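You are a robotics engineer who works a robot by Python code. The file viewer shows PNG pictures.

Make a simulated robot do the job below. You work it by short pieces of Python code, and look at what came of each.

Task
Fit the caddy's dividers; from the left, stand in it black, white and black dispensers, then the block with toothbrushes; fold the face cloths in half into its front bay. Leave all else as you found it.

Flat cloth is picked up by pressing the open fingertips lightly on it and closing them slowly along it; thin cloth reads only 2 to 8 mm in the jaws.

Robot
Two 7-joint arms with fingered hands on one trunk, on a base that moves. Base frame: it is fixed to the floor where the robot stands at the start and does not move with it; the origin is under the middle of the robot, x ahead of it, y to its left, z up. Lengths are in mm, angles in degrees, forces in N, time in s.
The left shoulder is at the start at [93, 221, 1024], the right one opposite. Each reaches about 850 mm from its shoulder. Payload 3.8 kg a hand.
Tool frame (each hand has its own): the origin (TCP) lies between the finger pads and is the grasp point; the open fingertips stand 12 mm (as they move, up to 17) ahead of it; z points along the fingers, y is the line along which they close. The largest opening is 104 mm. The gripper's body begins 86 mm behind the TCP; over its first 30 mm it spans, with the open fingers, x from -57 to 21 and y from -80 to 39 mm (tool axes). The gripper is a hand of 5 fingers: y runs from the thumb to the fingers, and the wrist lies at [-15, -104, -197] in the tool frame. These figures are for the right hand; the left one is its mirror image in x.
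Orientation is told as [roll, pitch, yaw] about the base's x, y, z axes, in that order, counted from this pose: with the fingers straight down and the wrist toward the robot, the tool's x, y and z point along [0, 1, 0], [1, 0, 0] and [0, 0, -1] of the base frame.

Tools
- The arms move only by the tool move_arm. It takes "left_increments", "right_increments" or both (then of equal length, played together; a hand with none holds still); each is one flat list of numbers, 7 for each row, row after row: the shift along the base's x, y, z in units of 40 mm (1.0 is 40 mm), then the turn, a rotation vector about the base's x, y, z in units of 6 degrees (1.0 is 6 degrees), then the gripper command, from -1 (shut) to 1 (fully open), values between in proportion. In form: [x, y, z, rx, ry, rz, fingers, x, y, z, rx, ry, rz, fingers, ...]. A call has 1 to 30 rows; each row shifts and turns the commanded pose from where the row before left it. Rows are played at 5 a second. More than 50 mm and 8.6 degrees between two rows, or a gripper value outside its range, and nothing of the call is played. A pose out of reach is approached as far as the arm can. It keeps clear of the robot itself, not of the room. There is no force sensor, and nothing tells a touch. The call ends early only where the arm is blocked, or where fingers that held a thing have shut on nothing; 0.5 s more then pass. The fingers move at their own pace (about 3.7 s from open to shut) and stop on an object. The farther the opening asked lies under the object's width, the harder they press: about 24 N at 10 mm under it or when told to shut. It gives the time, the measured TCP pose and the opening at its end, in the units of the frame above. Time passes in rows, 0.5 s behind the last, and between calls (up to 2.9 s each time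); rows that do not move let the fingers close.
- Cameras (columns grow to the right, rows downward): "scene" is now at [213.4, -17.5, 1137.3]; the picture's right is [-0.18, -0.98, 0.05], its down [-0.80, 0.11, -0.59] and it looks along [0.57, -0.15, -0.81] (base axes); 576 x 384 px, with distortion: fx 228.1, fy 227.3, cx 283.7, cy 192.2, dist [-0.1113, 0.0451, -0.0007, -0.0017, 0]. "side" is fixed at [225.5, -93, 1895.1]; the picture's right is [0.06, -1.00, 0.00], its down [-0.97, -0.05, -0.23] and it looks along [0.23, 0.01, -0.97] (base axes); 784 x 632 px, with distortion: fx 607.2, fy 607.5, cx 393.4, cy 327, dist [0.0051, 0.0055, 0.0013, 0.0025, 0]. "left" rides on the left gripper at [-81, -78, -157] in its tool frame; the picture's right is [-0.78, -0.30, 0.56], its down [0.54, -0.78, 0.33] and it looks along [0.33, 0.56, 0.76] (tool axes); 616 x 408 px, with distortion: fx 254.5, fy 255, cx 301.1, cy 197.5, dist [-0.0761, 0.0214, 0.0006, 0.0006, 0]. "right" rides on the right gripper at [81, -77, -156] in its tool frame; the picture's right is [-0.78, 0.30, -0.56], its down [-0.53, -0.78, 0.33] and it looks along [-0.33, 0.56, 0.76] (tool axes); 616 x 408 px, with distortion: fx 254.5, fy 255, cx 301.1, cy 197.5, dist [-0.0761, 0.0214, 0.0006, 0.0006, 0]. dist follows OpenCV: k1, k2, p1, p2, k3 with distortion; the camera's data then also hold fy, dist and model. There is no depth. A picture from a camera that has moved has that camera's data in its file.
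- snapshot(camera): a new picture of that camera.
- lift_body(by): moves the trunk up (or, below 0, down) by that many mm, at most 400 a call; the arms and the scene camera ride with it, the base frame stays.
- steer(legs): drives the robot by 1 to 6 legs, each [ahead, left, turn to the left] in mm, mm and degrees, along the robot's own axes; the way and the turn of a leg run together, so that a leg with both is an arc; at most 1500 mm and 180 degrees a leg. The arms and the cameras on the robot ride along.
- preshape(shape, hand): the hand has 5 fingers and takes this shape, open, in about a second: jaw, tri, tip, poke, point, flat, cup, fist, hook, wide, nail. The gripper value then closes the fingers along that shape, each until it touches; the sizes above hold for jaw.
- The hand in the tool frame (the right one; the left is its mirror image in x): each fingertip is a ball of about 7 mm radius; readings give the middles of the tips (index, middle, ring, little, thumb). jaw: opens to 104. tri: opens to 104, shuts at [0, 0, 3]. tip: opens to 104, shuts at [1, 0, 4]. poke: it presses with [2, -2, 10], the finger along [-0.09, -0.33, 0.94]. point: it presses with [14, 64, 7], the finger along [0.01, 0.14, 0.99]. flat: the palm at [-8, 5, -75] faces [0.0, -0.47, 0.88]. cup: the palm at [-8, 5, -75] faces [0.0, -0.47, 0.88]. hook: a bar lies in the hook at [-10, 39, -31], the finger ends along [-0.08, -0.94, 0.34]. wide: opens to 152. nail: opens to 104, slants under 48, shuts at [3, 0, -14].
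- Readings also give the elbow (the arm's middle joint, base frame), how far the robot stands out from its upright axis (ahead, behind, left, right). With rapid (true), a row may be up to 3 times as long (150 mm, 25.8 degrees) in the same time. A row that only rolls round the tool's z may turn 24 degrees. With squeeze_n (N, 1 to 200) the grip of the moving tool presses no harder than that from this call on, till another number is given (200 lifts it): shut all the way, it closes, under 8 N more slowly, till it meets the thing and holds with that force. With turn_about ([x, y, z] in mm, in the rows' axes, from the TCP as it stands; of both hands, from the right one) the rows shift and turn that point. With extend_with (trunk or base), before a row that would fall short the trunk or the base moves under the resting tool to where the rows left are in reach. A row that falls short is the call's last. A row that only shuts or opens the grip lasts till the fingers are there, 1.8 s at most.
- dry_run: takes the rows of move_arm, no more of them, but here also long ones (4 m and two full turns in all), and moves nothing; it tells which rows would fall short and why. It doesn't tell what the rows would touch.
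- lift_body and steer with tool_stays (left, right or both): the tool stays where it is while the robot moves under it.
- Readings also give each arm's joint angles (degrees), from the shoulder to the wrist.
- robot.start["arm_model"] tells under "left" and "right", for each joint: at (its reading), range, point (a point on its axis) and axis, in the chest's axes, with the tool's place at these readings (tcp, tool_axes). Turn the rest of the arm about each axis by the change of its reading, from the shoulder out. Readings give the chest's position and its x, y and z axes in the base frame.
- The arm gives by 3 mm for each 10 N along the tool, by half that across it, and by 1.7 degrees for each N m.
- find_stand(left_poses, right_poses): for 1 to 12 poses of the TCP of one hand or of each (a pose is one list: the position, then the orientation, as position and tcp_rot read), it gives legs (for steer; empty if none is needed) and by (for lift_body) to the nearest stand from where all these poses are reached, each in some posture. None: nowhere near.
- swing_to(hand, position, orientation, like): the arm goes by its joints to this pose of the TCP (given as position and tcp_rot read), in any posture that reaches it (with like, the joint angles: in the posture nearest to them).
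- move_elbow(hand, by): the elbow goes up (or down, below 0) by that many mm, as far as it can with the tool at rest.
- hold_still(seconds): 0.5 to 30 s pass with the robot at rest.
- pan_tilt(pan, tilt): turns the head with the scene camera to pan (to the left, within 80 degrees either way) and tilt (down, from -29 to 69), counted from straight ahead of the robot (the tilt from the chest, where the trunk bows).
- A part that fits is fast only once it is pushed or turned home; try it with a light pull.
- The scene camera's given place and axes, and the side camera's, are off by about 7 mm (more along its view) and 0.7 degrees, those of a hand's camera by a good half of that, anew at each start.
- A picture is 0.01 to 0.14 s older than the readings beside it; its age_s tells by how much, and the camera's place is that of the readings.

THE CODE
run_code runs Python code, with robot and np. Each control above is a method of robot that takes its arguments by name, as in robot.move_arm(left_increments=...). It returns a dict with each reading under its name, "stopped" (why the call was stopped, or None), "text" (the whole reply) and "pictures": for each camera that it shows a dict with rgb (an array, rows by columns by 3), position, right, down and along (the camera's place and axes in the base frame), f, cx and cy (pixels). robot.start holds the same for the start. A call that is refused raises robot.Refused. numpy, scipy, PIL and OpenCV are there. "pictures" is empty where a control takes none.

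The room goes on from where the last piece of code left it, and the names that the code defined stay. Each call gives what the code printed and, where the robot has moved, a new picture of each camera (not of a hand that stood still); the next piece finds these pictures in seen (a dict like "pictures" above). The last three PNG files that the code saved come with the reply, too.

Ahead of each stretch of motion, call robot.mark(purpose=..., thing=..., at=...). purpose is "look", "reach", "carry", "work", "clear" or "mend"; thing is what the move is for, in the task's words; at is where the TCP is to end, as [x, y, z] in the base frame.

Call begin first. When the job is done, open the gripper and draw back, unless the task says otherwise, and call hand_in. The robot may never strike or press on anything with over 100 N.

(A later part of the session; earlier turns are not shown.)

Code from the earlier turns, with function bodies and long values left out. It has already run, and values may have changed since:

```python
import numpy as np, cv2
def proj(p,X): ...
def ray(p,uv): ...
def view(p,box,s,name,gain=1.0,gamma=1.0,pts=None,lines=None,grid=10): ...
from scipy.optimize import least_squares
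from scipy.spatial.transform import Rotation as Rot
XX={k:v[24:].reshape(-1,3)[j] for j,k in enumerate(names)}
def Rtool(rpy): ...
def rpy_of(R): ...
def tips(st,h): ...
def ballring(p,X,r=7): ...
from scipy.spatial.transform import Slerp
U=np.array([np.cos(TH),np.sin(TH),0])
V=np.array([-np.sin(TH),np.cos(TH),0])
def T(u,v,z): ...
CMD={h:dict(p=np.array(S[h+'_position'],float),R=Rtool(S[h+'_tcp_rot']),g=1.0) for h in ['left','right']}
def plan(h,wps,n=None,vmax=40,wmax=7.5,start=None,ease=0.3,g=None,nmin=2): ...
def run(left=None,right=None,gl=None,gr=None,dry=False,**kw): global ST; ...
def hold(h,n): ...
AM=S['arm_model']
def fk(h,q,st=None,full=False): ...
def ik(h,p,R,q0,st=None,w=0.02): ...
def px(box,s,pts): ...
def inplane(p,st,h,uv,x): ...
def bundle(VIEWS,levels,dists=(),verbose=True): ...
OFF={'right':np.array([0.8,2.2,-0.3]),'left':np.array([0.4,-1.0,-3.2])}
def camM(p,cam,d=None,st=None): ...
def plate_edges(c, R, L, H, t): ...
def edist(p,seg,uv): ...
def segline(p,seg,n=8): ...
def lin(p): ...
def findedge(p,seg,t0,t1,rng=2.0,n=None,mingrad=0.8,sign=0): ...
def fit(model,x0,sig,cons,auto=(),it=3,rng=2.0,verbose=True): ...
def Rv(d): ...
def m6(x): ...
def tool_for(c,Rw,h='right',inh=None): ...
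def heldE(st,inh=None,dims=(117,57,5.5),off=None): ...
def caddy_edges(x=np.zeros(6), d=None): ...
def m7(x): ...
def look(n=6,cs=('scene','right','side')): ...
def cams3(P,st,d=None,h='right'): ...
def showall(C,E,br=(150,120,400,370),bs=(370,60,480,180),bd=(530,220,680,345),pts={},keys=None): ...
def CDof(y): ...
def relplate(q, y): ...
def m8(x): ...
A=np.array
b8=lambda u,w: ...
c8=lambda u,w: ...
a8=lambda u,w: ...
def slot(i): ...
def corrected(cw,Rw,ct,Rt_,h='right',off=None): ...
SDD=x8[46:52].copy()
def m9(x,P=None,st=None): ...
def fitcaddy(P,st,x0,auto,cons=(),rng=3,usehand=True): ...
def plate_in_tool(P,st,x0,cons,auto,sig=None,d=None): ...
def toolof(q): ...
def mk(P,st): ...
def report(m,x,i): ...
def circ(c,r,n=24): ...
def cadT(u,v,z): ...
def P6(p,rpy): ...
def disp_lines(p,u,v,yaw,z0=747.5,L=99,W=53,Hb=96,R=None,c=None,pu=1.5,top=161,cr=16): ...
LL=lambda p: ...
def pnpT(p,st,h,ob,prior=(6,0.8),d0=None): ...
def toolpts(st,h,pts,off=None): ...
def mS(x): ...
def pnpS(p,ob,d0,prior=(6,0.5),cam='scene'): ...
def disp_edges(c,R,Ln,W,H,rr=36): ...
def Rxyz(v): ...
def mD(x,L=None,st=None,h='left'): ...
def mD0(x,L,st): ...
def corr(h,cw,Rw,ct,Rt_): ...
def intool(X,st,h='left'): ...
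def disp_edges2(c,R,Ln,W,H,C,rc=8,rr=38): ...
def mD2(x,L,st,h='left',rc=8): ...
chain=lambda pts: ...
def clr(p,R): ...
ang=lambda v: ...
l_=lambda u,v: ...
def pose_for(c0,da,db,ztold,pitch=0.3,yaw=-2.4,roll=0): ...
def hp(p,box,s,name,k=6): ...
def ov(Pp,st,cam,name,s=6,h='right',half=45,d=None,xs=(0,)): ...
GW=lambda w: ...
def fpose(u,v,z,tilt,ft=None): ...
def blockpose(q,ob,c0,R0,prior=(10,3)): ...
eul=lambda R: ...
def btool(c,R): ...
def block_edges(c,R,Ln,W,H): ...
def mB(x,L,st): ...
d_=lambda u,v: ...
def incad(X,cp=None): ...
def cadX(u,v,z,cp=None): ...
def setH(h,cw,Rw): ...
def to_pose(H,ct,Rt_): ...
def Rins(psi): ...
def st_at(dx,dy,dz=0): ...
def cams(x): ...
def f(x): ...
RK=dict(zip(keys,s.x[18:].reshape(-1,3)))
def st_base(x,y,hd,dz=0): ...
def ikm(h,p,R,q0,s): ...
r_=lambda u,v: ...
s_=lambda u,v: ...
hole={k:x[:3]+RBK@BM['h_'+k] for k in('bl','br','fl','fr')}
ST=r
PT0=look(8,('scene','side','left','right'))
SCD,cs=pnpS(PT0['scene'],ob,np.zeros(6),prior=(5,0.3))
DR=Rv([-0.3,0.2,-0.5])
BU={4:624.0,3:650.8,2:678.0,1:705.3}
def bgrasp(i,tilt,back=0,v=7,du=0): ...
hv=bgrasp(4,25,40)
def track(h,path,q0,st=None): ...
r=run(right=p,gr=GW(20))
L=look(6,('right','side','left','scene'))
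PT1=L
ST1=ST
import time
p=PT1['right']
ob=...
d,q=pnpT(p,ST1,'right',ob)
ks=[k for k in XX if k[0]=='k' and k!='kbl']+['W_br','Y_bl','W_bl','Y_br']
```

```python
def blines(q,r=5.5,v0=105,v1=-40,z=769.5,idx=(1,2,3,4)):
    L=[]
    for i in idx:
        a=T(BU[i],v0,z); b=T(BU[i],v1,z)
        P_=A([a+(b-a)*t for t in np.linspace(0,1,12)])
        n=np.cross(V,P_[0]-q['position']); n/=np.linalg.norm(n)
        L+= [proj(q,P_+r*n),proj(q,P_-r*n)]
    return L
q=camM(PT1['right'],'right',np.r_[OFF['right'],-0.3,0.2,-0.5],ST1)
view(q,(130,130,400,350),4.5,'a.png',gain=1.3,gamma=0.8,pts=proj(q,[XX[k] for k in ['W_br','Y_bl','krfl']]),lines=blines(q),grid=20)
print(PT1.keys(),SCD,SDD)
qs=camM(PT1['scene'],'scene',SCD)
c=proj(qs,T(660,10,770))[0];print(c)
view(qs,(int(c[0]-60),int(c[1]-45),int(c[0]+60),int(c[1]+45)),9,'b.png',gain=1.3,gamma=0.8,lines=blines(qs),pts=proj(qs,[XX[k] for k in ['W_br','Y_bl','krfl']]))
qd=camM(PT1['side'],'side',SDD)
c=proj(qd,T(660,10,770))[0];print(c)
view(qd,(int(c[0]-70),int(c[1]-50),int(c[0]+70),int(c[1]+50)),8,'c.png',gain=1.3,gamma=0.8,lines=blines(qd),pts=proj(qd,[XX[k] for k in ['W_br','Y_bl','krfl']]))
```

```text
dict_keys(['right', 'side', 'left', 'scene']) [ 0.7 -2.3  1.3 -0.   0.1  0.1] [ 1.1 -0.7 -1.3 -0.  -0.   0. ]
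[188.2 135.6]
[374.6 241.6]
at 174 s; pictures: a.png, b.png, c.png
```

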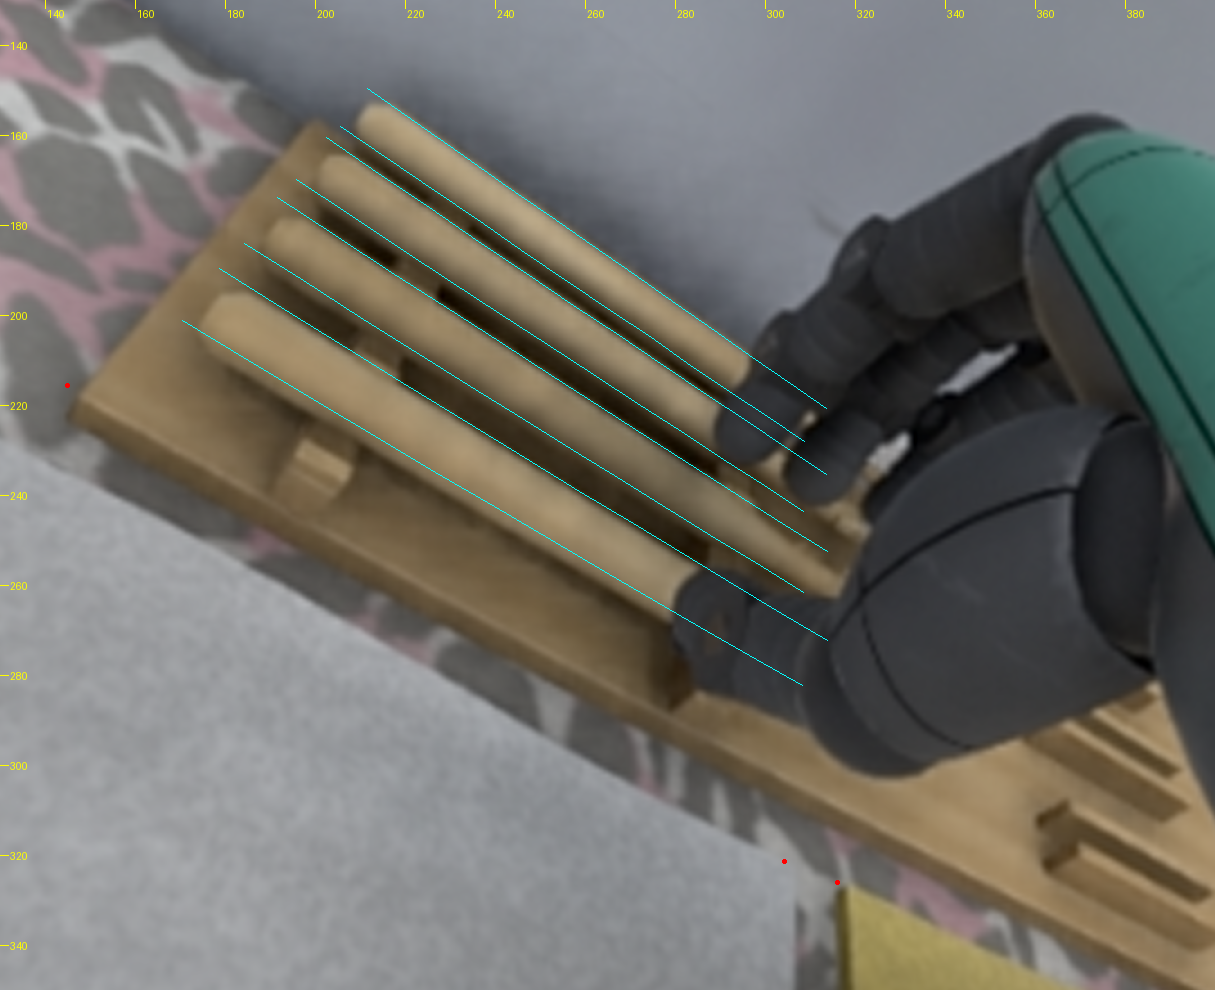

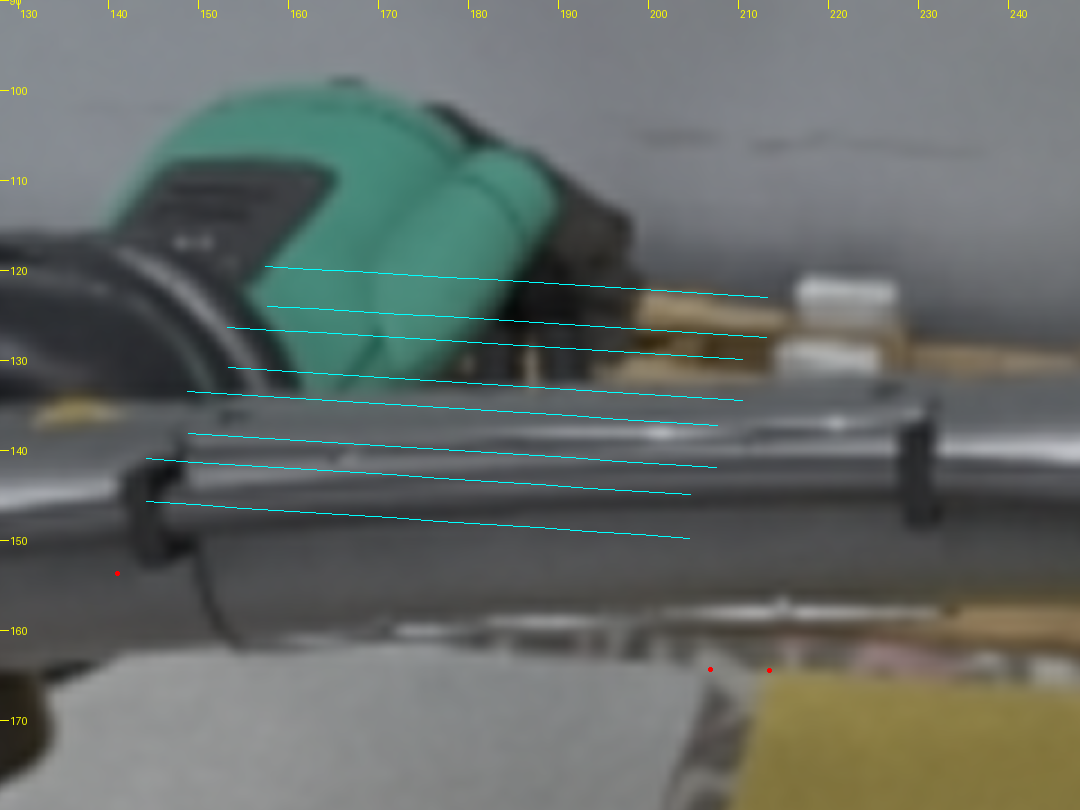

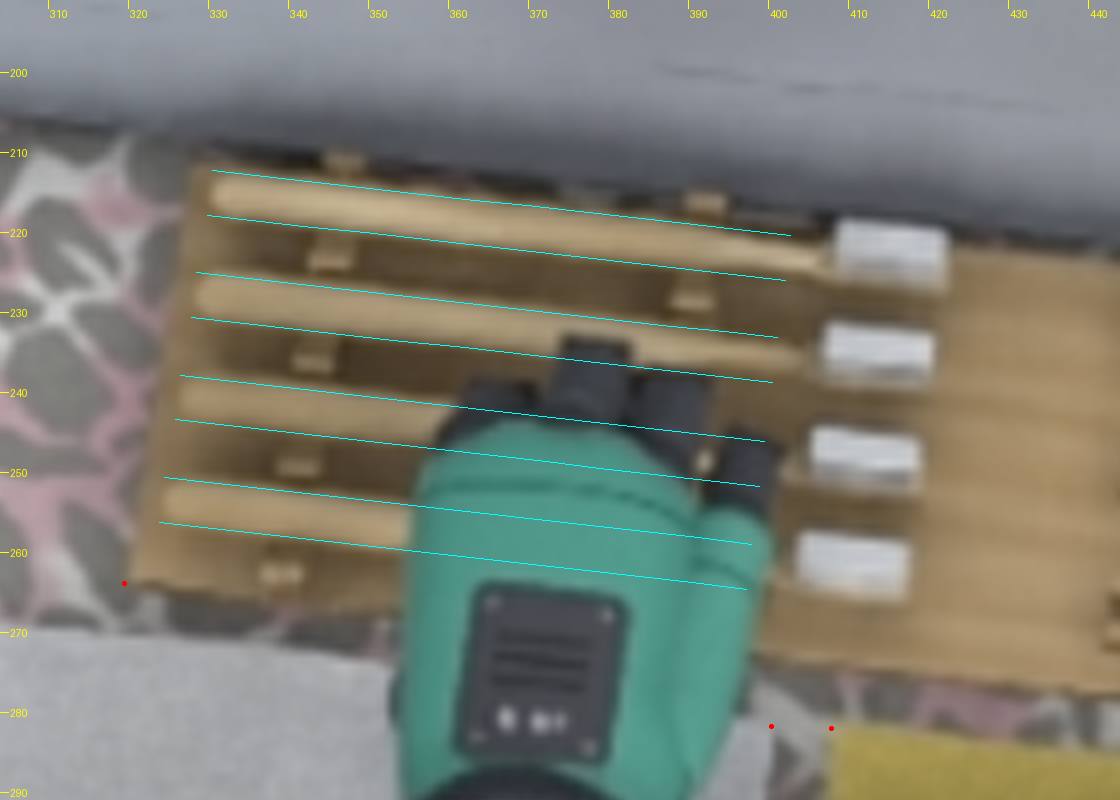

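```python
p=PT1['right']
obp=px((130,130),4.5,dict(W_br=(795,872),Y_bl=(846,888)))
# centre-line samples of the brushes
cl={4:[(225,327),(660,577)],3:[(290,241),(700,501)],2:[(340,176),(700,414)],1:[(378,123),(730,372)]}
def res(d):
    q=camM(p,'right',d,ST1); r=[]
    for k,v in obp.items(): r+=list((proj(q,XX[k])[0]-v)/0.7)
    for i,pts in cl.items():
        for u in pts:
            uv=(130+u[0]/4.5,130+u[1]/4.5); dr=ray(q,uv); n=np.cross(V,dr); n/=np.linalg.norm(n)
            r.append((T(BU[i],0,769.5)-q['position'])@n/0.7)
    d0=np.r_[4.5,-4,-8,-0.3,0.2,-0.5]
    return np.r_[r,(d-d0)[:3]/4,(d-d0)[3:]/0.5]
s=least_squares(res,np.r_[4.5,-4,-8,-0.3,0.2,-0.5]); print(s.x,np.round(s.fun,1))
print(ST['text'])
```

```text
[ 6.9 -2.4 -9.  -0.3  0.4 -0.8] [-0.5 -0.4  0.2  0.9 -2.2 -0.3  0.6  0.3  1.1  1.2  0.6 -1.8  0.6  0.4 -0.3 -0.1  0.4 -0.7]
time_s: 174.0
left_position: [371.6, 208.7, 990.6]
left_tcp_rot: [0.1, -0.3, -5.3]
left_width: 40.6
left_shape: jaw
left_fingertips: [[-6.2, 26.4, 4.0], [10.9, 26.8, 3.8], [27.3, 27.1, 1.0], [42.2, 30.0, -12.5], [-0.5, -27.7, 3.0]]
left_joint angles: [126.8, 102.0, -77.3, 120.8, 99.7, -82.4, 6.0]
left_elbow: [-14.0, 263.9, 1020.0]
right_position: [600.0, -25.2, 818.0]
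right_tcp_rot: [0.1, -25.4, -3.1]
right_width: 19.2
right_shape: wide
right_fingertips: [[6.0, 17.5, 4.1], [-11.3, 16.3, 4.3], [-28.2, 17.8, -1.0], [-42.4, 19.5, -12.6], [-0.4, -18.0, 3.1]]
right_joint angles: [95.9, -3.1, -91.0, 81.2, 17.1, -95.7, 95.4]
right_elbow: [417.0, -360.0, 968.9]
right joints allow a turn about the tool's z of: [40.0, -160.0]
trunk travel left (down, up): [-120.0, 337.0]
robot x, y, heading: [15.6, -246.6, 10.1]
stands out: [660.0, 330.0, 580.0, 340.0]
chest position: [69.0, -241.8, 1036.7]
chest axes: [[0.9423, 0.1641, -0.2918], [-0.1716, 0.9852, -0.0002], [0.2874, 0.0502, 0.9565]]
head pan, tilt: [-10.8, 37.3]
at 174 s; pictures: none, as the robot has not moved
```

```python
OFF['right']=A([6.5,-2.8,-8.8]); DR=Rv([-0.3,0.3,-0.6])
p1,R1=bgrasp(4,25,back=18); p2,R2=bgrasp(4,25)
print(CMD['right']['p'],p1,p2,rpy_of(R2))
robot.mark(purpose='reach',thing='toothbrush',at=[float(x) for x in p2])
r=run(right=plan('right',[(p1,R1),(p2,R2)],n=4))
PT2=look(4,('right','side')); ST2=ST
q=camM(PT2['right'],'right',np.r_[OFF['right'],-0.3,0.3,-0.6],ST2)
view(q,(130,130,400,350),4.5,'a.png',gain=1.5,gamma=0.7,pts=proj(q,[XX[k] for k in ['W_br','Y_bl','krfl']]),lines=blines(q)+[ballring(q,t) for t in tips(ST2,'right')+OFF['right']],grid=20)
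view(q,(230,180,360,310),8,'b.png',gain=1.8,gamma=0.7,grid=20)
```

```text
[600.1 -26.  817.7] [607.4 -27.7 798.6] [614.9 -28.2 782.3] [  0.3 -25.3  -3. ]
t 175.2 stopped None base [15.6, -246.6, 10.1] chest [68.9, -241.8, 1036.7]
right [615.1, -27.4, 783.2] [0.1, -25.4, -3.1] w 19.2 err [0.2 0.8 0.9] q [92.7, -3.2, -92.8, 77.1, 14.4, -91.3, 96.5] elb [412.8, -359.9, 952.1]
at 175 s; pictures: scene, right, side, a.png, b.png
```

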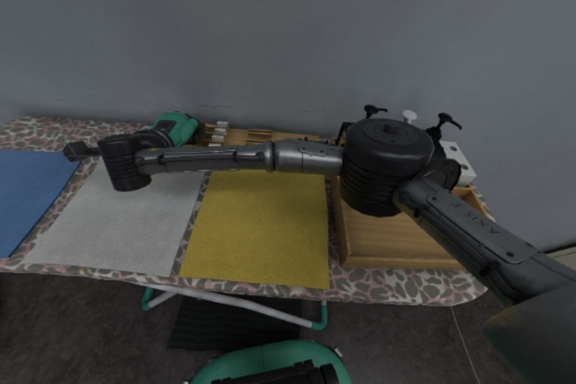

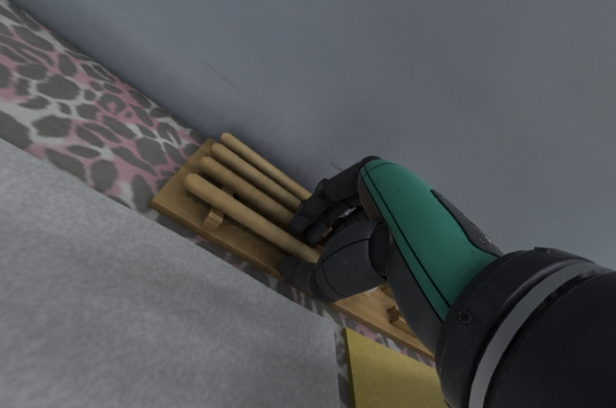

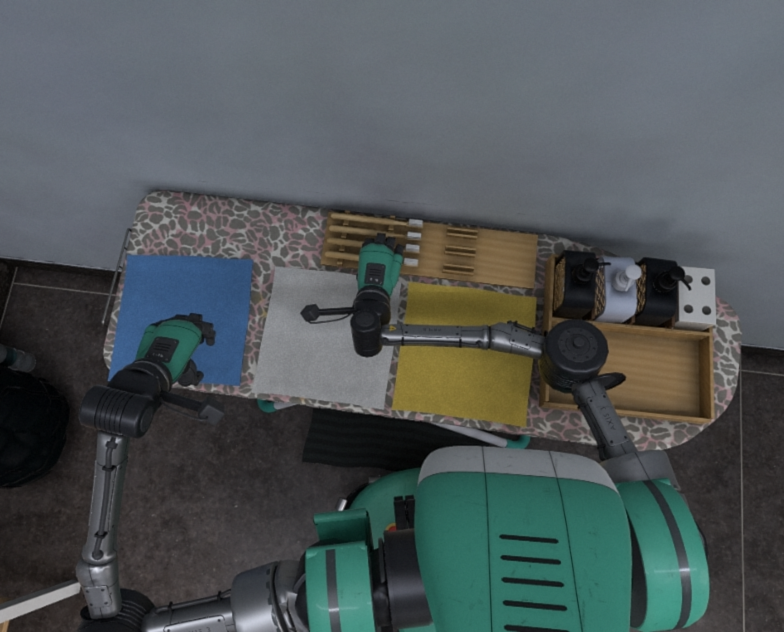

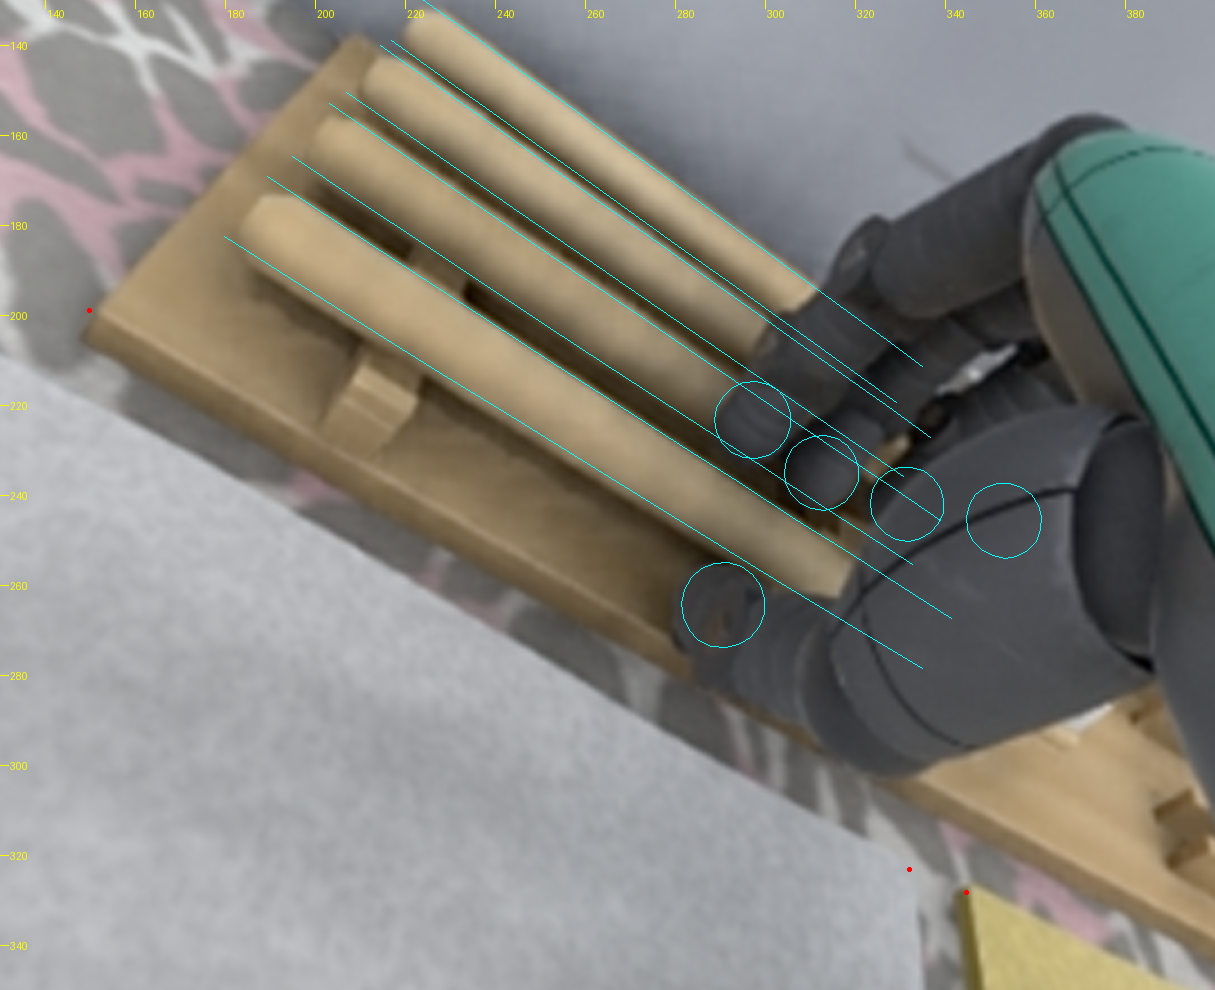

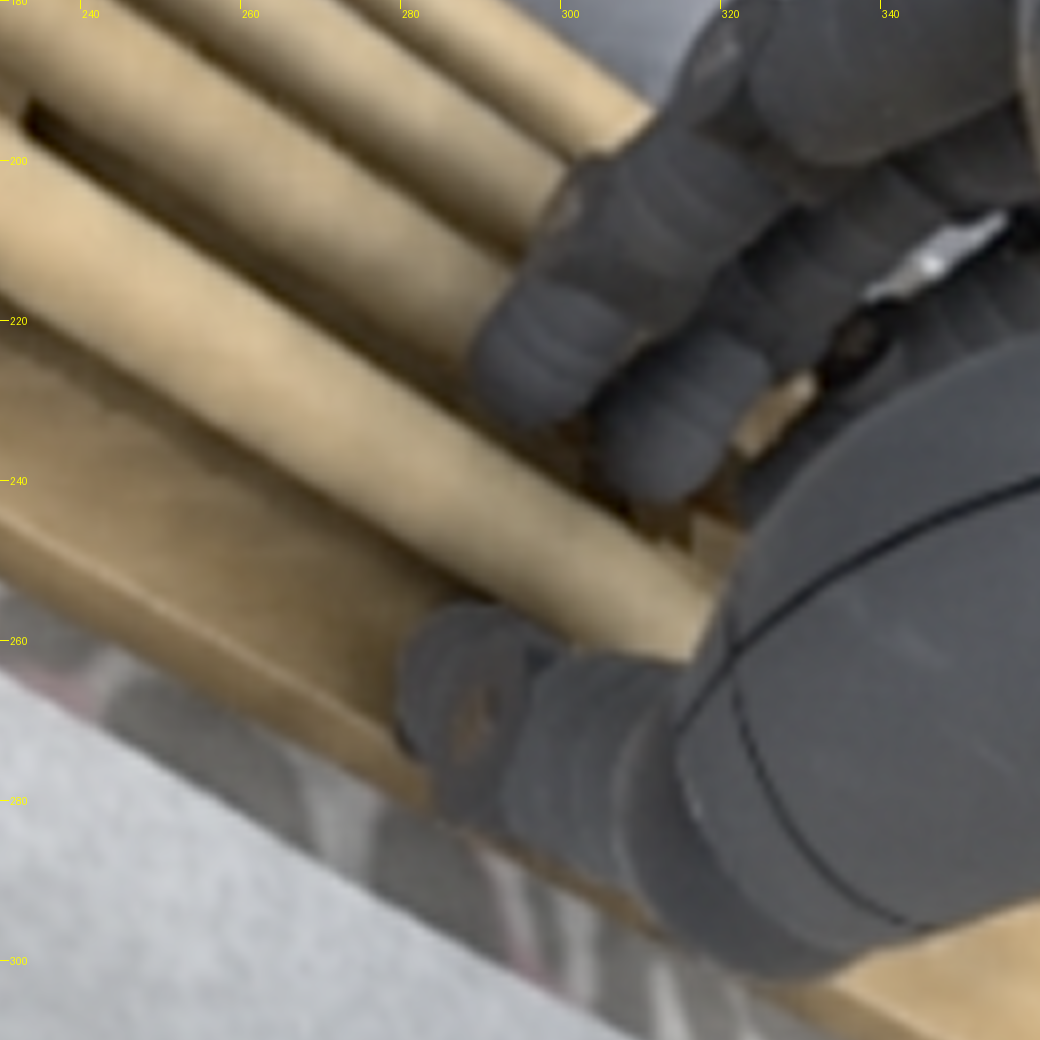

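```python
cl2={4:[(265,230),(800,562)],3:[(338,138),(690,385)],2:[(388,78),(740,318)],1:[(430,20),(785,285)]}
ob2=px((130,130),4.5,dict(W_br=(915,880),Y_bl=(968,890)))
def res2(x):
    d=x[:6]; r=[]
    for p,st,obp_,cl_ in ((PT1['right'],ST1,obp,cl),(PT2['right'],ST2,ob2,cl2)):
        q=camM(p,'right',d,st)
        for k,v in obp_.items(): r+=list((proj(q,XX[k])[0]-v)/1.0)
        for i,pts in cl_.items():
            for u in pts:
                uv=(130+u[0]/4.5,130+u[1]/4.5); dr=ray(q,uv); Vb=Rv([x[8],0,x[9]])@V; n=np.cross(Vb,dr); n/=np.linalg.norm(n)
                r.append((T(BU[i]+x[6],0,769.5+x[7])-q['position'])@n/0.5)
    d0=np.r_[5.5,-4,-8,-0.3,0.2,-0.5]
    return np.r_[r,(d-d0)[:3]/4,(d-d0)[3:]/0.5,x[6]/1.5,x[7]/2,x[8]/1,x[9]/0.5]
s=least_squares(res2,np.r_[5.5,-4,-8,-0.3,0.2,-0.5,0,0,0,0]); print(s.x,np.round(s.fun,1))
d=s.x[:6]; Rt=Rv(d[3:])@Rtool(ST2['right_tcp_rot']); pt=A(ST2['right_position'])+d[:3]
print('brush in tool',Rt.T@(T(BU[4]+s.x[6],7,769.5+s.x[7])-pt))
print(GW(0),GW(5),GW(20))
```

```text
[ 10.4  -6.5 -13.   -0.4   0.3  -1.2  -2.3   0.7   0.7   0.4] [-0.8  0.1  0.   1.  -1.5  1.1  0.9  0.8  0.5  1.1 -1.2 -3.7 -0.2 -1.6  0.9  1.2 -2.3 -0.9  1.5 -1.1 -0.2  2.9  1.5  0.3  1.2 -0.6 -1.3 -0.2  0.2 -1.4 -1.5
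  0.4  0.7  0.9]
brush in tool [ 2.6 -4.3 -2.1]
-1.0 -0.9342105263157895 -0.736842105263158
at 175 s; pictures: none, as the robot has not moved
```

```python
r=run(right=hold('right',2),gr=-1,squeeze_n=12)
print(r['right_fingertips'])
PT3=look(4,('right','side')); ST3=ST
q=camM(PT3['right'],'right',np.r_[OFF['right'],-0.3,0.3,-0.6],ST3)
view(q,(130,130,400,350),4.5,'a.png',gain=1.5,gamma=0.7,lines=blines(q)+[ballring(q,t) for t in tips(ST3,'right')+OFF['right']],grid=20)
```

```text
t 176.6 stopped None base [15.6, -246.6, 10.1] chest [69.2, -241.7, 1036.6]
right [614.6, -28.0, 782.4] [0.1, -25.4, -3.1] w 7.2 err [-0.3  0.2  0.1] q [92.7, -3.1, -92.9, 77.2, 14.4, -91.4, 96.6] elb [412.8, -359.9, 952.1]
[[6.0, 11.2, 5.3], [-11.1, 10.0, 3.7], [-26.5, 6.0, -0.8], [-43.1, 5.8, -11.5], [0.7, -11.7, 3.4]]
at 177 s; pictures: scene, right, side, a.png
```

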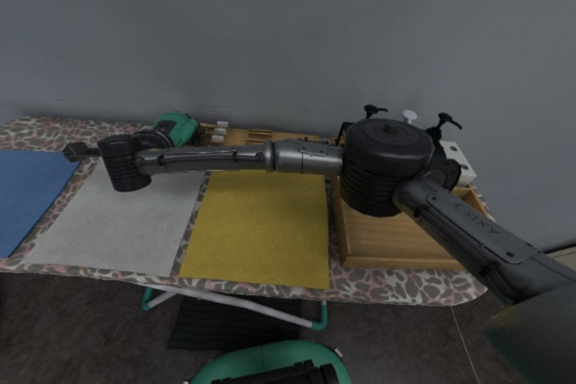

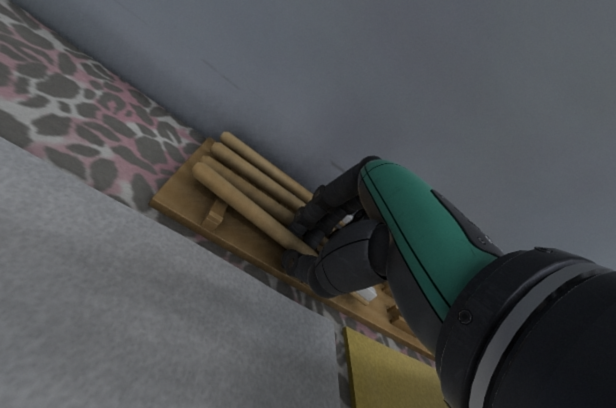

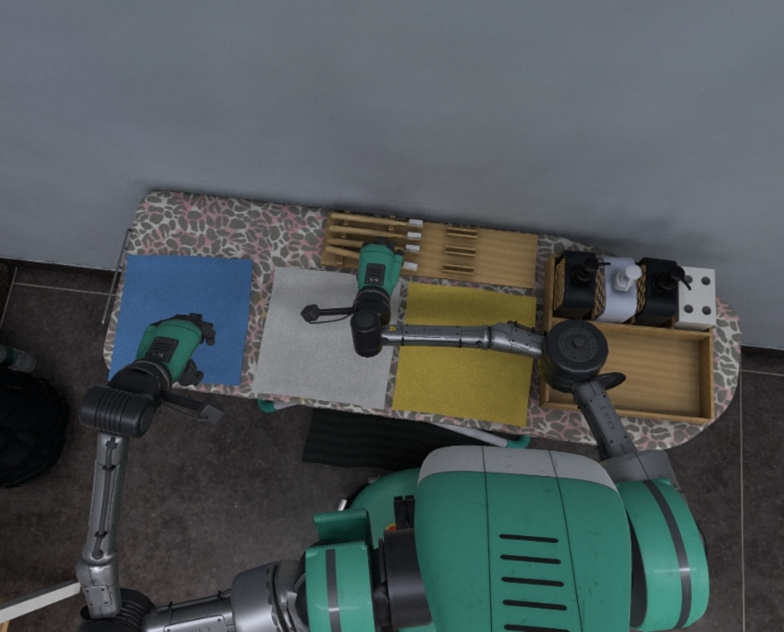

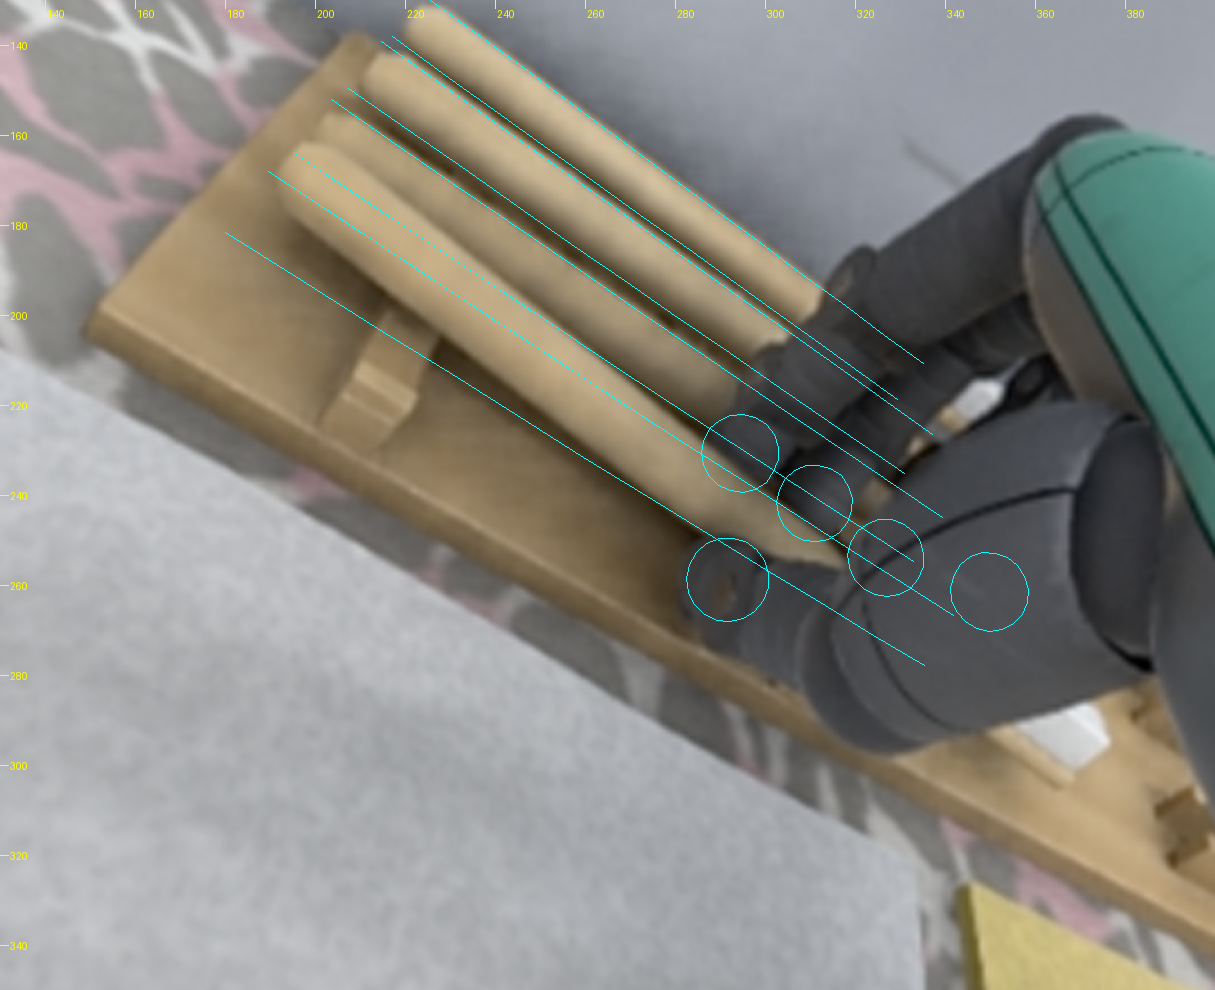

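```python
qd=camM(PT3['side'],'side',SDD)
view(qd,(304,191,444,291),8,'c.png',gain=1.3,gamma=0.8)
print(np.array(AM['right']['range']))
qn=A(ST['right_joint angles'])
for k in ['bl','br','fl','fr']:
  for psi in (25,35,45):
    for zz in (935,866):
        P_=A([hole[k][0],hole[k][1],zz])-OFF['right']
        o=[]
        for q0 in ([83,67,-81,49,0,99,-16],[45,40,10,70,120,-100,-160],[80,60,-80,50,160,-100,160]):
            q,e,m=ikm('right',P_,Rins(psi),A(q0,float),ST); o.append((np.round(q).astype(int).tolist(),round(e,1),round(m)))
        print(k,psi,zz,o)
```

```text
[[ -66.  170.]
 [ -23.  147.]
 [-147.  147.]
 [   2.  144.]
 [-164.  164.]
 [-115.  115.]
 [-172.  172.]]
bl 25 935 [([85, 107, -85, 95, 13, 65, -18], np.float64(0.0), 40), ([20, 37, 46, 95, 117, -90, -148], np.float64(0.0), 24), ([-29, 65, 49, 95, 164, -66, 172], np.float64(28.2), 0)]
bl 25 866 [([80, 102, -91, 91, 18, 67, -30], np.float64(0.0), 45), ([19, 30, 46, 91, 113, -94, -157], np.float64(0.0), 15), ([-25, 65, 39, 91, 164, -67, 172], np.float64(4.9), 0)]
bl 35 935 [([84, 100, -82, 84, 8, 79, -15], np.float64(0.0), 36), ([21, 46, 39, 84, 128, -96, -154], np.float64(0.0), 18), ([-16, 71, 37, 83, 164, -80, 172], np.float64(27.9), 0)]
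bl 35 866 [([79, 95, -88, 80, 12, 80, -25], np.float64(0.0), 35), ([21, 40, 38, 80, 122, -100, -162], np.float64(0.0), 10), ([-11, 70, 26, 79, 164, -81, 172], np.float64(4.2), 0)]
bl 45 935 [([85, 92, -81, 72, 4, 92, -12], np.float64(0.0), 23), ([28, 54, 27, 72, 135, -104, -160], np.float64(0.0), 11), ([11, 76, 11, 71, 164, -95, 172], np.float64(25.6), 0)]
bl 45 866 [([74, 87, -79, 67, 6, 93, -21], np.float64(0.0), 22), ([27, 48, 28, 67, 129, -107, -168], np.float64(0.0), 4), ([14, 73, 2, 67, 164, -95, 172], np.float64(1.6), 0)]
br 25 935 [([85, 106, -85, 88, 12, 71, -17], np.float64(0.0), 41), ([19, 41, 47, 88, 120, -92, -151], np.float64(0.0), 21), ([-28, 66, 49, 88, 164, -72, 172], np.float64(28.1), 0)]
br 25 866 [([80, 101, -91, 84, 18, 73, -29], np.float64(0.0), 42), ([19, 35, 47, 84, 116, -96, -159], np.float64(0.0), 13), ([-23, 66, 38, 84, 164, -73, 172], np.float64(5.0), 0)]
br 35 935 [([84, 98, -82, 77, 8, 84, -14], np.float64(0.0), 31), ([22, 50, 38, 77, 130, -99, -157], np.float64(0.0), 15), ([-12, 73, 35, 75, 164, -87, 172], np.float64(26.8), 0)]
br 35 866 [([78, 94, -88, 72, 12, 86, -25], np.float64(0.0), 29), ([22, 44, 38, 72, 124, -103, -165], np.float64(0.0), 7), ([-6, 71, 23, 72, 164, -87, 172], np.float64(3.3), 0)]
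br 45 935 [([83, 89, -78, 64, 4, 98, -11], np.float64(0.0), 17), ([31, 57, 25, 64, 137, -108, -163], np.float64(0.0), 7), ([23, 77, 1, 61, 164, -101, 172], np.float64(23.3), 0)]
br 45 866 [([61, 84, -64, 58, 4, 100, -20], np.float64(0.0), 15), ([31, 52, 25, 58, 130, -112, -171], np.float64(0.0), 1), ([23, 73, -5, 58, 164, -101, 172], np.float64(0.0), 0)]
fl 25 935 [([86, 117, -88, 105, 14, 67, -21], np.float64(0.0), 30), ([8, 34, 55, 105, 123, -90, -146], np.float64(0.0), 25), ([-43, 56, 61, 105, 164, -67, 172], np.float64(28.3), 0)]
fl 25 866 [([82, 111, -96, 101, 18, 68, -34], np.float64(0.0), 36), ([8, 27, 53, 101, 118, -94, -155], np.float64(0.0), 17), ([-41, 57, 52, 101, 164, -68, 172], np.float64(2.9), 0)]
fl 35 935 [([84, 110, -86, 95, 10, 79, -18], np.float64(0.0), 36), ([7, 43, 49, 95, 132, -95, -152], np.float64(0.0), 20), ([-37, 63, 57, 95, 164, -80, 172], np.float64(28.8), 0)]
fl 35 866 [([80, 105, -93, 91, 13, 80, -30], np.float64(0.0), 35), ([8, 36, 47, 91, 126, -100, -160], np.float64(0.0), 12), ([-33, 63, 46, 91, 164, -80, 172], np.float64(3.0), 0)]
fl 45 935 [([86, 103, -85, 85, 6, 90, -15], np.float64(0.0), 25), ([11, 50, 42, 85, 139, -103, -157], np.float64(0.0), 12), ([-27, 70, 48, 85, 164, -92, 172], np.float64(27.7), 0)]
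fl 45 866 [([85, 98, -95, 81, 7, 91, -26], np.float64(0.0), 24), ([12, 44, 39, 81, 132, -107, -164], np.float64(0.0), 8), ([-21, 69, 35, 81, 164, -92, 172], np.float64(1.6), 0)]
fr 25 935 [([85, 116, -89, 98, 14, 72, -20], np.float64(0.0), 31), ([6, 38, 56, 98, 126, -92, -149], np.float64(0.0), 23), ([-42, 57, 62, 98, 164, -73, 172], np.float64(28.7), 0)]
fr 25 866 [([81, 110, -96, 94, 18, 74, -32], np.float64(0.0), 37), ([7, 31, 54, 94, 121, -96, -157], np.float64(0.0), 15), ([-39, 58, 52, 94, 164, -73, 172], np.float64(3.6), 0)]
fr 35 935 [([84, 109, -86, 88, 10, 84, -18], np.float64(0.0), 31), ([7, 47, 50, 88, 135, -98, -155], np.float64(0.0), 17), ([-36, 65, 57, 88, 164, -86, 172], np.float64(28.3), 0)]
fr 35 866 [([79, 104, -93, 84, 13, 85, -29], np.float64(0.0), 30), ([8, 40, 48, 84, 128, -103, -162], np.float64(0.0), 10), ([-31, 64, 45, 84, 164, -86, 172], np.float64(2.9), 0)]
fr 45 935 [([101, 101, -97, 78, 3, 96, -12], np.float64(0.0), 19), ([13, 54, 42, 78, 140, -107, -159], np.float64(0.0), 8), ([-24, 72, 46, 77, 164, -98, 172], np.float64(26.2), 0)]
fr 45 866 [([103, 97, -110, 73, 5, 97, -23], np.float64(0.0), 18), ([13, 48, 39, 73, 134, -111, -167], np.float64(0.0), 4), ([-17, 70, 32, 73, 164, -98, 172], np.float64(0.4), 0)]
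at 177 s; pictures: c.png
```

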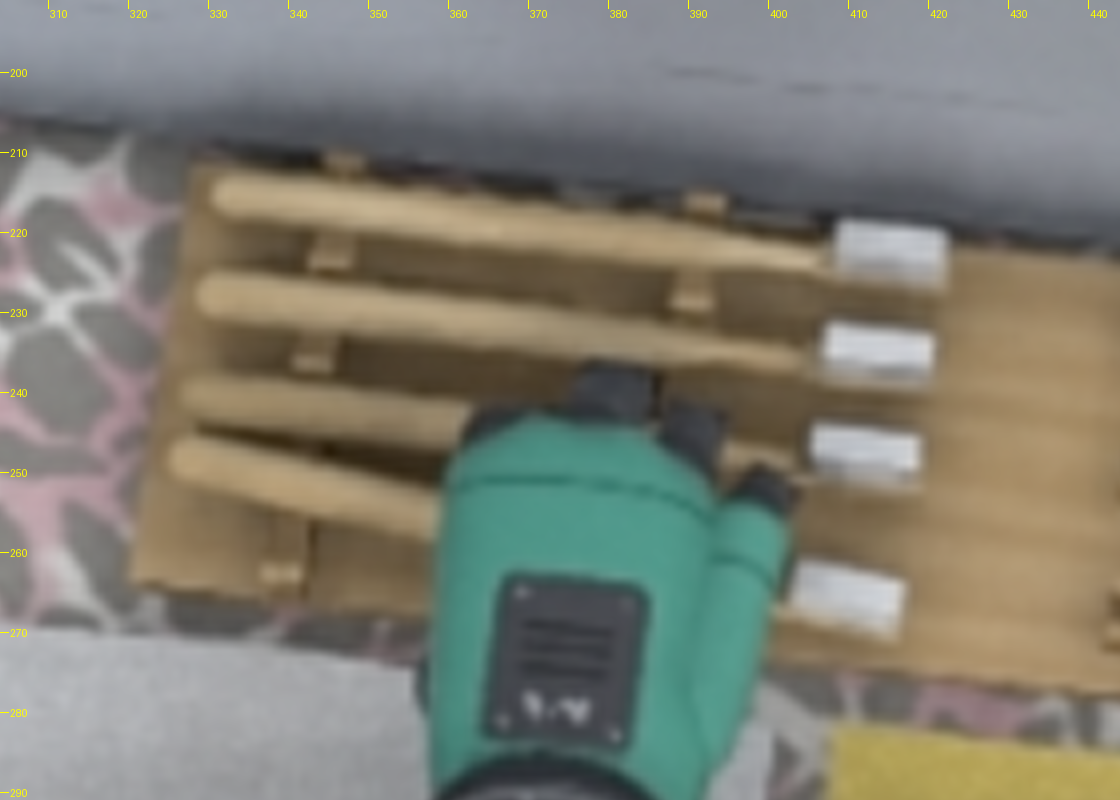

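```python
from scipy.interpolate import BSpline
lo_,hi_=np.array(AM['right']['range']).T
HPT=A([[0,0,10],[0,-20,0],[0,30,0],[-45,25,-10],[20,45,-50],[-55,45,-50],[20,40,-100],[-57,40,-100],[20,-80,-100],[-57,-80,-100],[10,-45,-40],[81,-77,-156],[-15,-104,-197]],float)
HRAD=A([8,8,8,8,5,5,3,3,3,3,12,28,50],float)
def boxd(P_,lo,hi):
    d=np.maximum(A(lo)-P_,P_-A(hi)); return np.linalg.norm(np.maximum(d,0),axis=1)+np.minimum(d.max(1),0)
def clear(P_,rad,extra=()):
    u=P_@U; out=[733-u, P_[:,2]-750, boxd(P_,(520,-582,740),(625,-325,925)), boxd(P_,(345,-675,740),(640,-315,795)), boxd(P_,(525,-662,740),(618,-592,825)), boxd(P_,(-100,-400,800),(262,-20,1300))]
    out+=[boxd(P_,*b) for b in extra]
    return np.array(out)-rad
def bodypts(q,brush=None,st=None):
    p,R,J=fk('right',q,st,True); p=p+OFF['right']
    P_=p+HPT@R.T; rad=HRAD
    if brush is not None: P_=np.r_[P_,p+brush@R.T]; rad=np.r_[rad,[7]*len(brush)]
    P_=np.r_[P_,[J[3],(J[3]+J[5])/2]]; rad=np.r_[rad,60,35]
    return p,R,P_,rad
def jpath(qa,qb,brush,extra=(),marg=(45,30,45,35,10,60),N=25):
    s=np.linspace(0,1,N); k=3; nc=5; t=np.r_[[0]*k,np.linspace(0,1,nc-k+1),[1]*k]
    Bm=lambda s: BSpline.design_matrix(s,t,k).toarray(); B=Bm(s)
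    gre=A([t[i+1:i+k+1].mean() for i in range(nc)]); C0=qa+np.outer(gre,qb-qa)
    def mk(x): C=C0.copy(); C[1:-1]+=x.reshape(-1,7); return C
    ends=[clear(*bodypts(q,brush)[2:],extra) for q in (qa,qb)]
    mg=A(list(marg)+[30]*len(extra),float)[:,None]
    def f(x):
        Q=B@mk(x); bp=[bodypts(q,brush) for q in Q]; r=[]
        for i in range(N-1):
            r+=list((bp[i+1][0]-bp[i][0])/40)+list(np.degrees(Rot.from_matrix(bp[i+1][1]@bp[i][1].T).as_rotvec())/7.5)+list((Q[i+1]-Q[i])/12)
        for i in range(1,N-1):
            m=np.minimum(mg,np.minimum(ends[0]+s[i]*250,ends[1]+(1-s[i])*250))
            r+=list(np.maximum(0,m-clear(bp[i][2],bp[i][3],extra)).ravel()/4)
            r+=list(np.maximum(0,15-np.minimum(Q[i]-lo_,hi_-Q[i]))/2)
        return A(r)
    o=least_squares(f,np.zeros((nc-2)*7),max_nfev=25); C=mk(o.x)
    return lambda s: Bm(np.clip(np.atleast_1d(s),0,1))@C
def brushpts(b,c=(0,0,3.5)): b=A(b)/np.linalg.norm(b); return A([A(c)+b*l for l in (98,50,-45,-87)])
b0=A([np.cos(np.radians(7)),np.sin(np.radians(7)),0]); BR=brushpts(b0)
def Rins_b(psi,b):
    b=A(b)/np.linalg.norm(b); ax=np.cross(b,[1,0,0.]); an=np.arcsin(np.linalg.norm(ax))
    return Rins(psi)@(Rot.from_rotvec(ax/np.linalg.norm(ax)*an).as_matrix() if an>1e-6 else np.eye(3))
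Pl=CMD['right']['p']+A([-8,0,35.]); Rl=CMD['right']['R']
qa,_=ik('right',Pl,Rl,qn)
Rb=Rins_b(35,b0); Pb=A([hole['bl'][0],hole['bl'][1],823.3+25])-Rb@BR[0]-OFF['right']
qb,e,m=ikm('right',Pb,Rb,A([84,98,-82,77,8,84,-14.]),ST); print(np.round(qb),e,m,Pb,rpy_of(Rb))
t0=time.time(); QP=jpath(qa,qb,BR); print(time.time()-t0)
for q in QP(np.linspace(0,1,13)):
    p,R,P_,rad=bodypts(q,BR); print(np.round(q).astype(int).tolist(),np.round(p),np.round(rpy_of(R)),np.round(clear(P_,rad).min(1)))
```

```text
[ 85. 102. -80.  86.   3.  77. -16.] 3.342804486699452e-05 37.83256773325746 [ 590.5 -611.1  955.1] [-90.   7. 125.]
5.625471830368042
[95, -2, -90, 81, 16, -95, 95] [613. -31. 808.] [  0. -25.  -3.] [ 84.  41.  50. 111. 229.  96.]
[96, -5, -87, 79, 6, -96, 78] [634. -28. 864.] [-14. -34.   9.] [ 66.  92.  55. 116. 241.  93.]
[97, -4, -84, 80, 0, -86, 61] [644.  -2. 912.] [-29. -38.  31.] [ 61. 123.  55. 122. 240.  96.]
[98, 1, -81, 85, -2, -68, 45] [646.  31. 960.] [-46. -38.  60.] [ 47. 153.  51. 128. 224. 103.]
[98, 8, -78, 90, -2, -45, 31] [ 637.   49. 1010.] [-64. -35.  91.] [ 48. 178.  47. 133. 196. 112.]
[98, 20, -75, 96, -1, -20, 18] [ 625.   26. 1059.] [-81. -28. 117.] [ 63. 181.  47. 136. 162. 129.]
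[98, 35, -71, 99, 0, 5, 9] [ 627.  -52. 1099.] [-94. -20. 133.] [ 70. 184.  62. 139. 143. 158.]
[96, 53, -66, 101, 1, 27, 4] [ 644. -183. 1122.] [-103.  -10.  138.] [ 55. 189.  45. 144. 171. 200.]
[93, 73, -62, 100, 1, 46, 0] [ 647. -333. 1127.] [-105.    0.  135.] [ 44. 203.  54. 164. 187. 244.]
[91, 90, -60, 97, 1, 61, -2] [ 624. -467. 1118.] [-103.    8.  129.] [ 54. 223.  71. 192. 162. 267.]
[88, 103, -61, 93, 1, 71, -4] [ 594. -567. 1096.] [-99.  13. 125.] [ 79. 233.  68. 194. 169. 284.]
[86, 108, -67, 90, 1, 77, -9] [ 580. -623. 1047.] [-94.  12. 123.] [ 95. 193.  42. 148. 118. 285.]
[85, 102, -80, 86, 3, 77, -16] [ 597. -614.  946.] [-90.   7. 125.] [ 79.  91.  11.  46.  16. 285.]
at 177 s; pictures: none, as the robot has not moved
```

```python
def resample(dense,vmax=45,wmax=8.0,ease=0.15,Q=None,qmax=13):
    Ps=A([d[0] for d in dense]); Rs=Rot.from_matrix(A([d[1] for d in dense]))
    dl=np.maximum(np.linalg.norm(np.diff(Ps,axis=0),axis=1)/vmax,np.degrees((Rs[1:]*Rs[:-1].inv()).magnitude())/wmax)
    if Q is not None: dl=np.maximum(dl,np.abs(np.diff(Q,axis=0)).max(1)/qmax)
    t=np.r_[0,np.cumsum(np.maximum(dl,1e-6))]; N=int(np.ceil(t[-1]/(1-ease)))
    x=(np.arange(N)+0.5)/N; w=np.minimum(1,np.minimum(x,1-x)/ease); s=np.clip(np.cumsum(w)/w.sum()*t[-1],0,t[-1])
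    sl=Slerp(t,Rs); return [(A([np.interp(a,t,Ps[:,j]) for j in range(3)]),sl(a).as_matrix()) for a in s]
def jdense(QP,Pa,Ra,Pb,Rb,n=120):
    s=np.linspace(0,1,n); Q=QP(s); D=[fk('right',q) for q in Q]
    ea=Pa-D[0][0]; eb=Pb-D[-1][0]; ra=Rot.from_matrix(Ra@D[0][1].T).as_rotvec(); rb=Rot.from_matrix(Rb@D[-1][1].T).as_rotvec()
    return [(d[0]+ea*(1-a)+eb*a,Rot.from_rotvec(ra*(1-a)+rb*a).as_matrix()@d[1]) for d,a in zip(D,s)],Q
D,Q=jdense(QP,Pl,Rl,Pb,Rb)
D=[(CMD['right']['p'],CMD['right']['R'])]+D; Q=np.r_[[qn],Q]
pathB=resample(D,Q=Q); print(len(pathB))
r=run(right=pathB[:30],dry=True); print(r.keys())
Rm=Slerp([0,1],Rot.from_matrix([Rl,Rb]))
pathA=plan('right',[(Pl,Rl),((570,-150,940),Rm(0.25).as_matrix()),((540,-400,1050),Rm(0.7).as_matrix()),((570,-590,1030),Rb),(Pb,Rb)],vmax=46,ease=0.15); print(len(pathA))
r=run(right=pathA,dry=True)
for q,e,el in track('right',pathA,qn)[::2]: print(np.round(q).astype(int).tolist(),round(e,1),np.round(el))
```

```text
38
every row is in reach
right fingertips at the last pose, as now bent (base frame): [[601.0, -508.0, 1110.0], [596.0, -508.0, 1127.0], [591.0, -514.0, 1142.0], [578.0, -520.0, 1155.0], [611.0, -527.0, 1119.0]]
dict_keys(['stopped', 'text', 'every row is in reach', 'right fingertips at the last pose, as now bent (base frame)', 'pictures'])
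25
right hand would fall short: row 11, 12, 13, 14, 15, 16, 17, 18, 19, 20, 21 (row 11: joint 4 at its end (1 is at the shoulder); short by 24.0 mm and 5.0 degrees; another posture of the arm reaches the last pose; with extend_with the robot looks for a place from which the rows are in reach)
right fingertips at the last pose, as now bent (base frame): [[589.0, -599.0, 947.0], [587.0, -599.0, 964.0], [585.0, -603.0, 981.0], [574.0, -608.0, 997.0], [600.0, -618.0, 955.0]]
[93, -3, -92, 78, 15, -92, 96] 0.0 [ 415. -362.  954.]
[97, -2, -91, 83, 16, -95, 93] 0.0 [ 420. -367.  973.]
[104, 9, -92, 102, 15, -98, 86] 0.0 [ 436. -419. 1008.]
[111, 25, -95, 122, 13, -96, 77] 0.0 [ 434. -500. 1041.]
[117, 41, -98, 136, 9, -87, 68] 0.0 [ 406. -580. 1064.]
[110, 57, -84, 141, 14, -71, 45] 27.8 [ 364. -648. 1037.]
[102, 86, -71, 141, 37, -26, 14] 42.6 [ 241. -730. 1031.]
[79, 109, -55, 141, 48, 6, -6] 23.0 [ 137. -742. 1075.]
[76, 122, -59, 136, 38, 29, -8] 0.0 [  83. -728. 1108.]
[70, 121, -60, 117, 24, 54, -8] 0.0 [  96. -728. 1116.]
[66, 113, -58, 97, 13, 73, -11] 0.0 [ 136. -738. 1096.]
[64, 106, -61, 89, 10, 77, -17] 0.0 [ 163. -742. 1074.]
[63, 103, -63, 86, 10, 78, -20] 0.0 [ 175. -742. 1064.]
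at 177 s; pictures: scene, side
```

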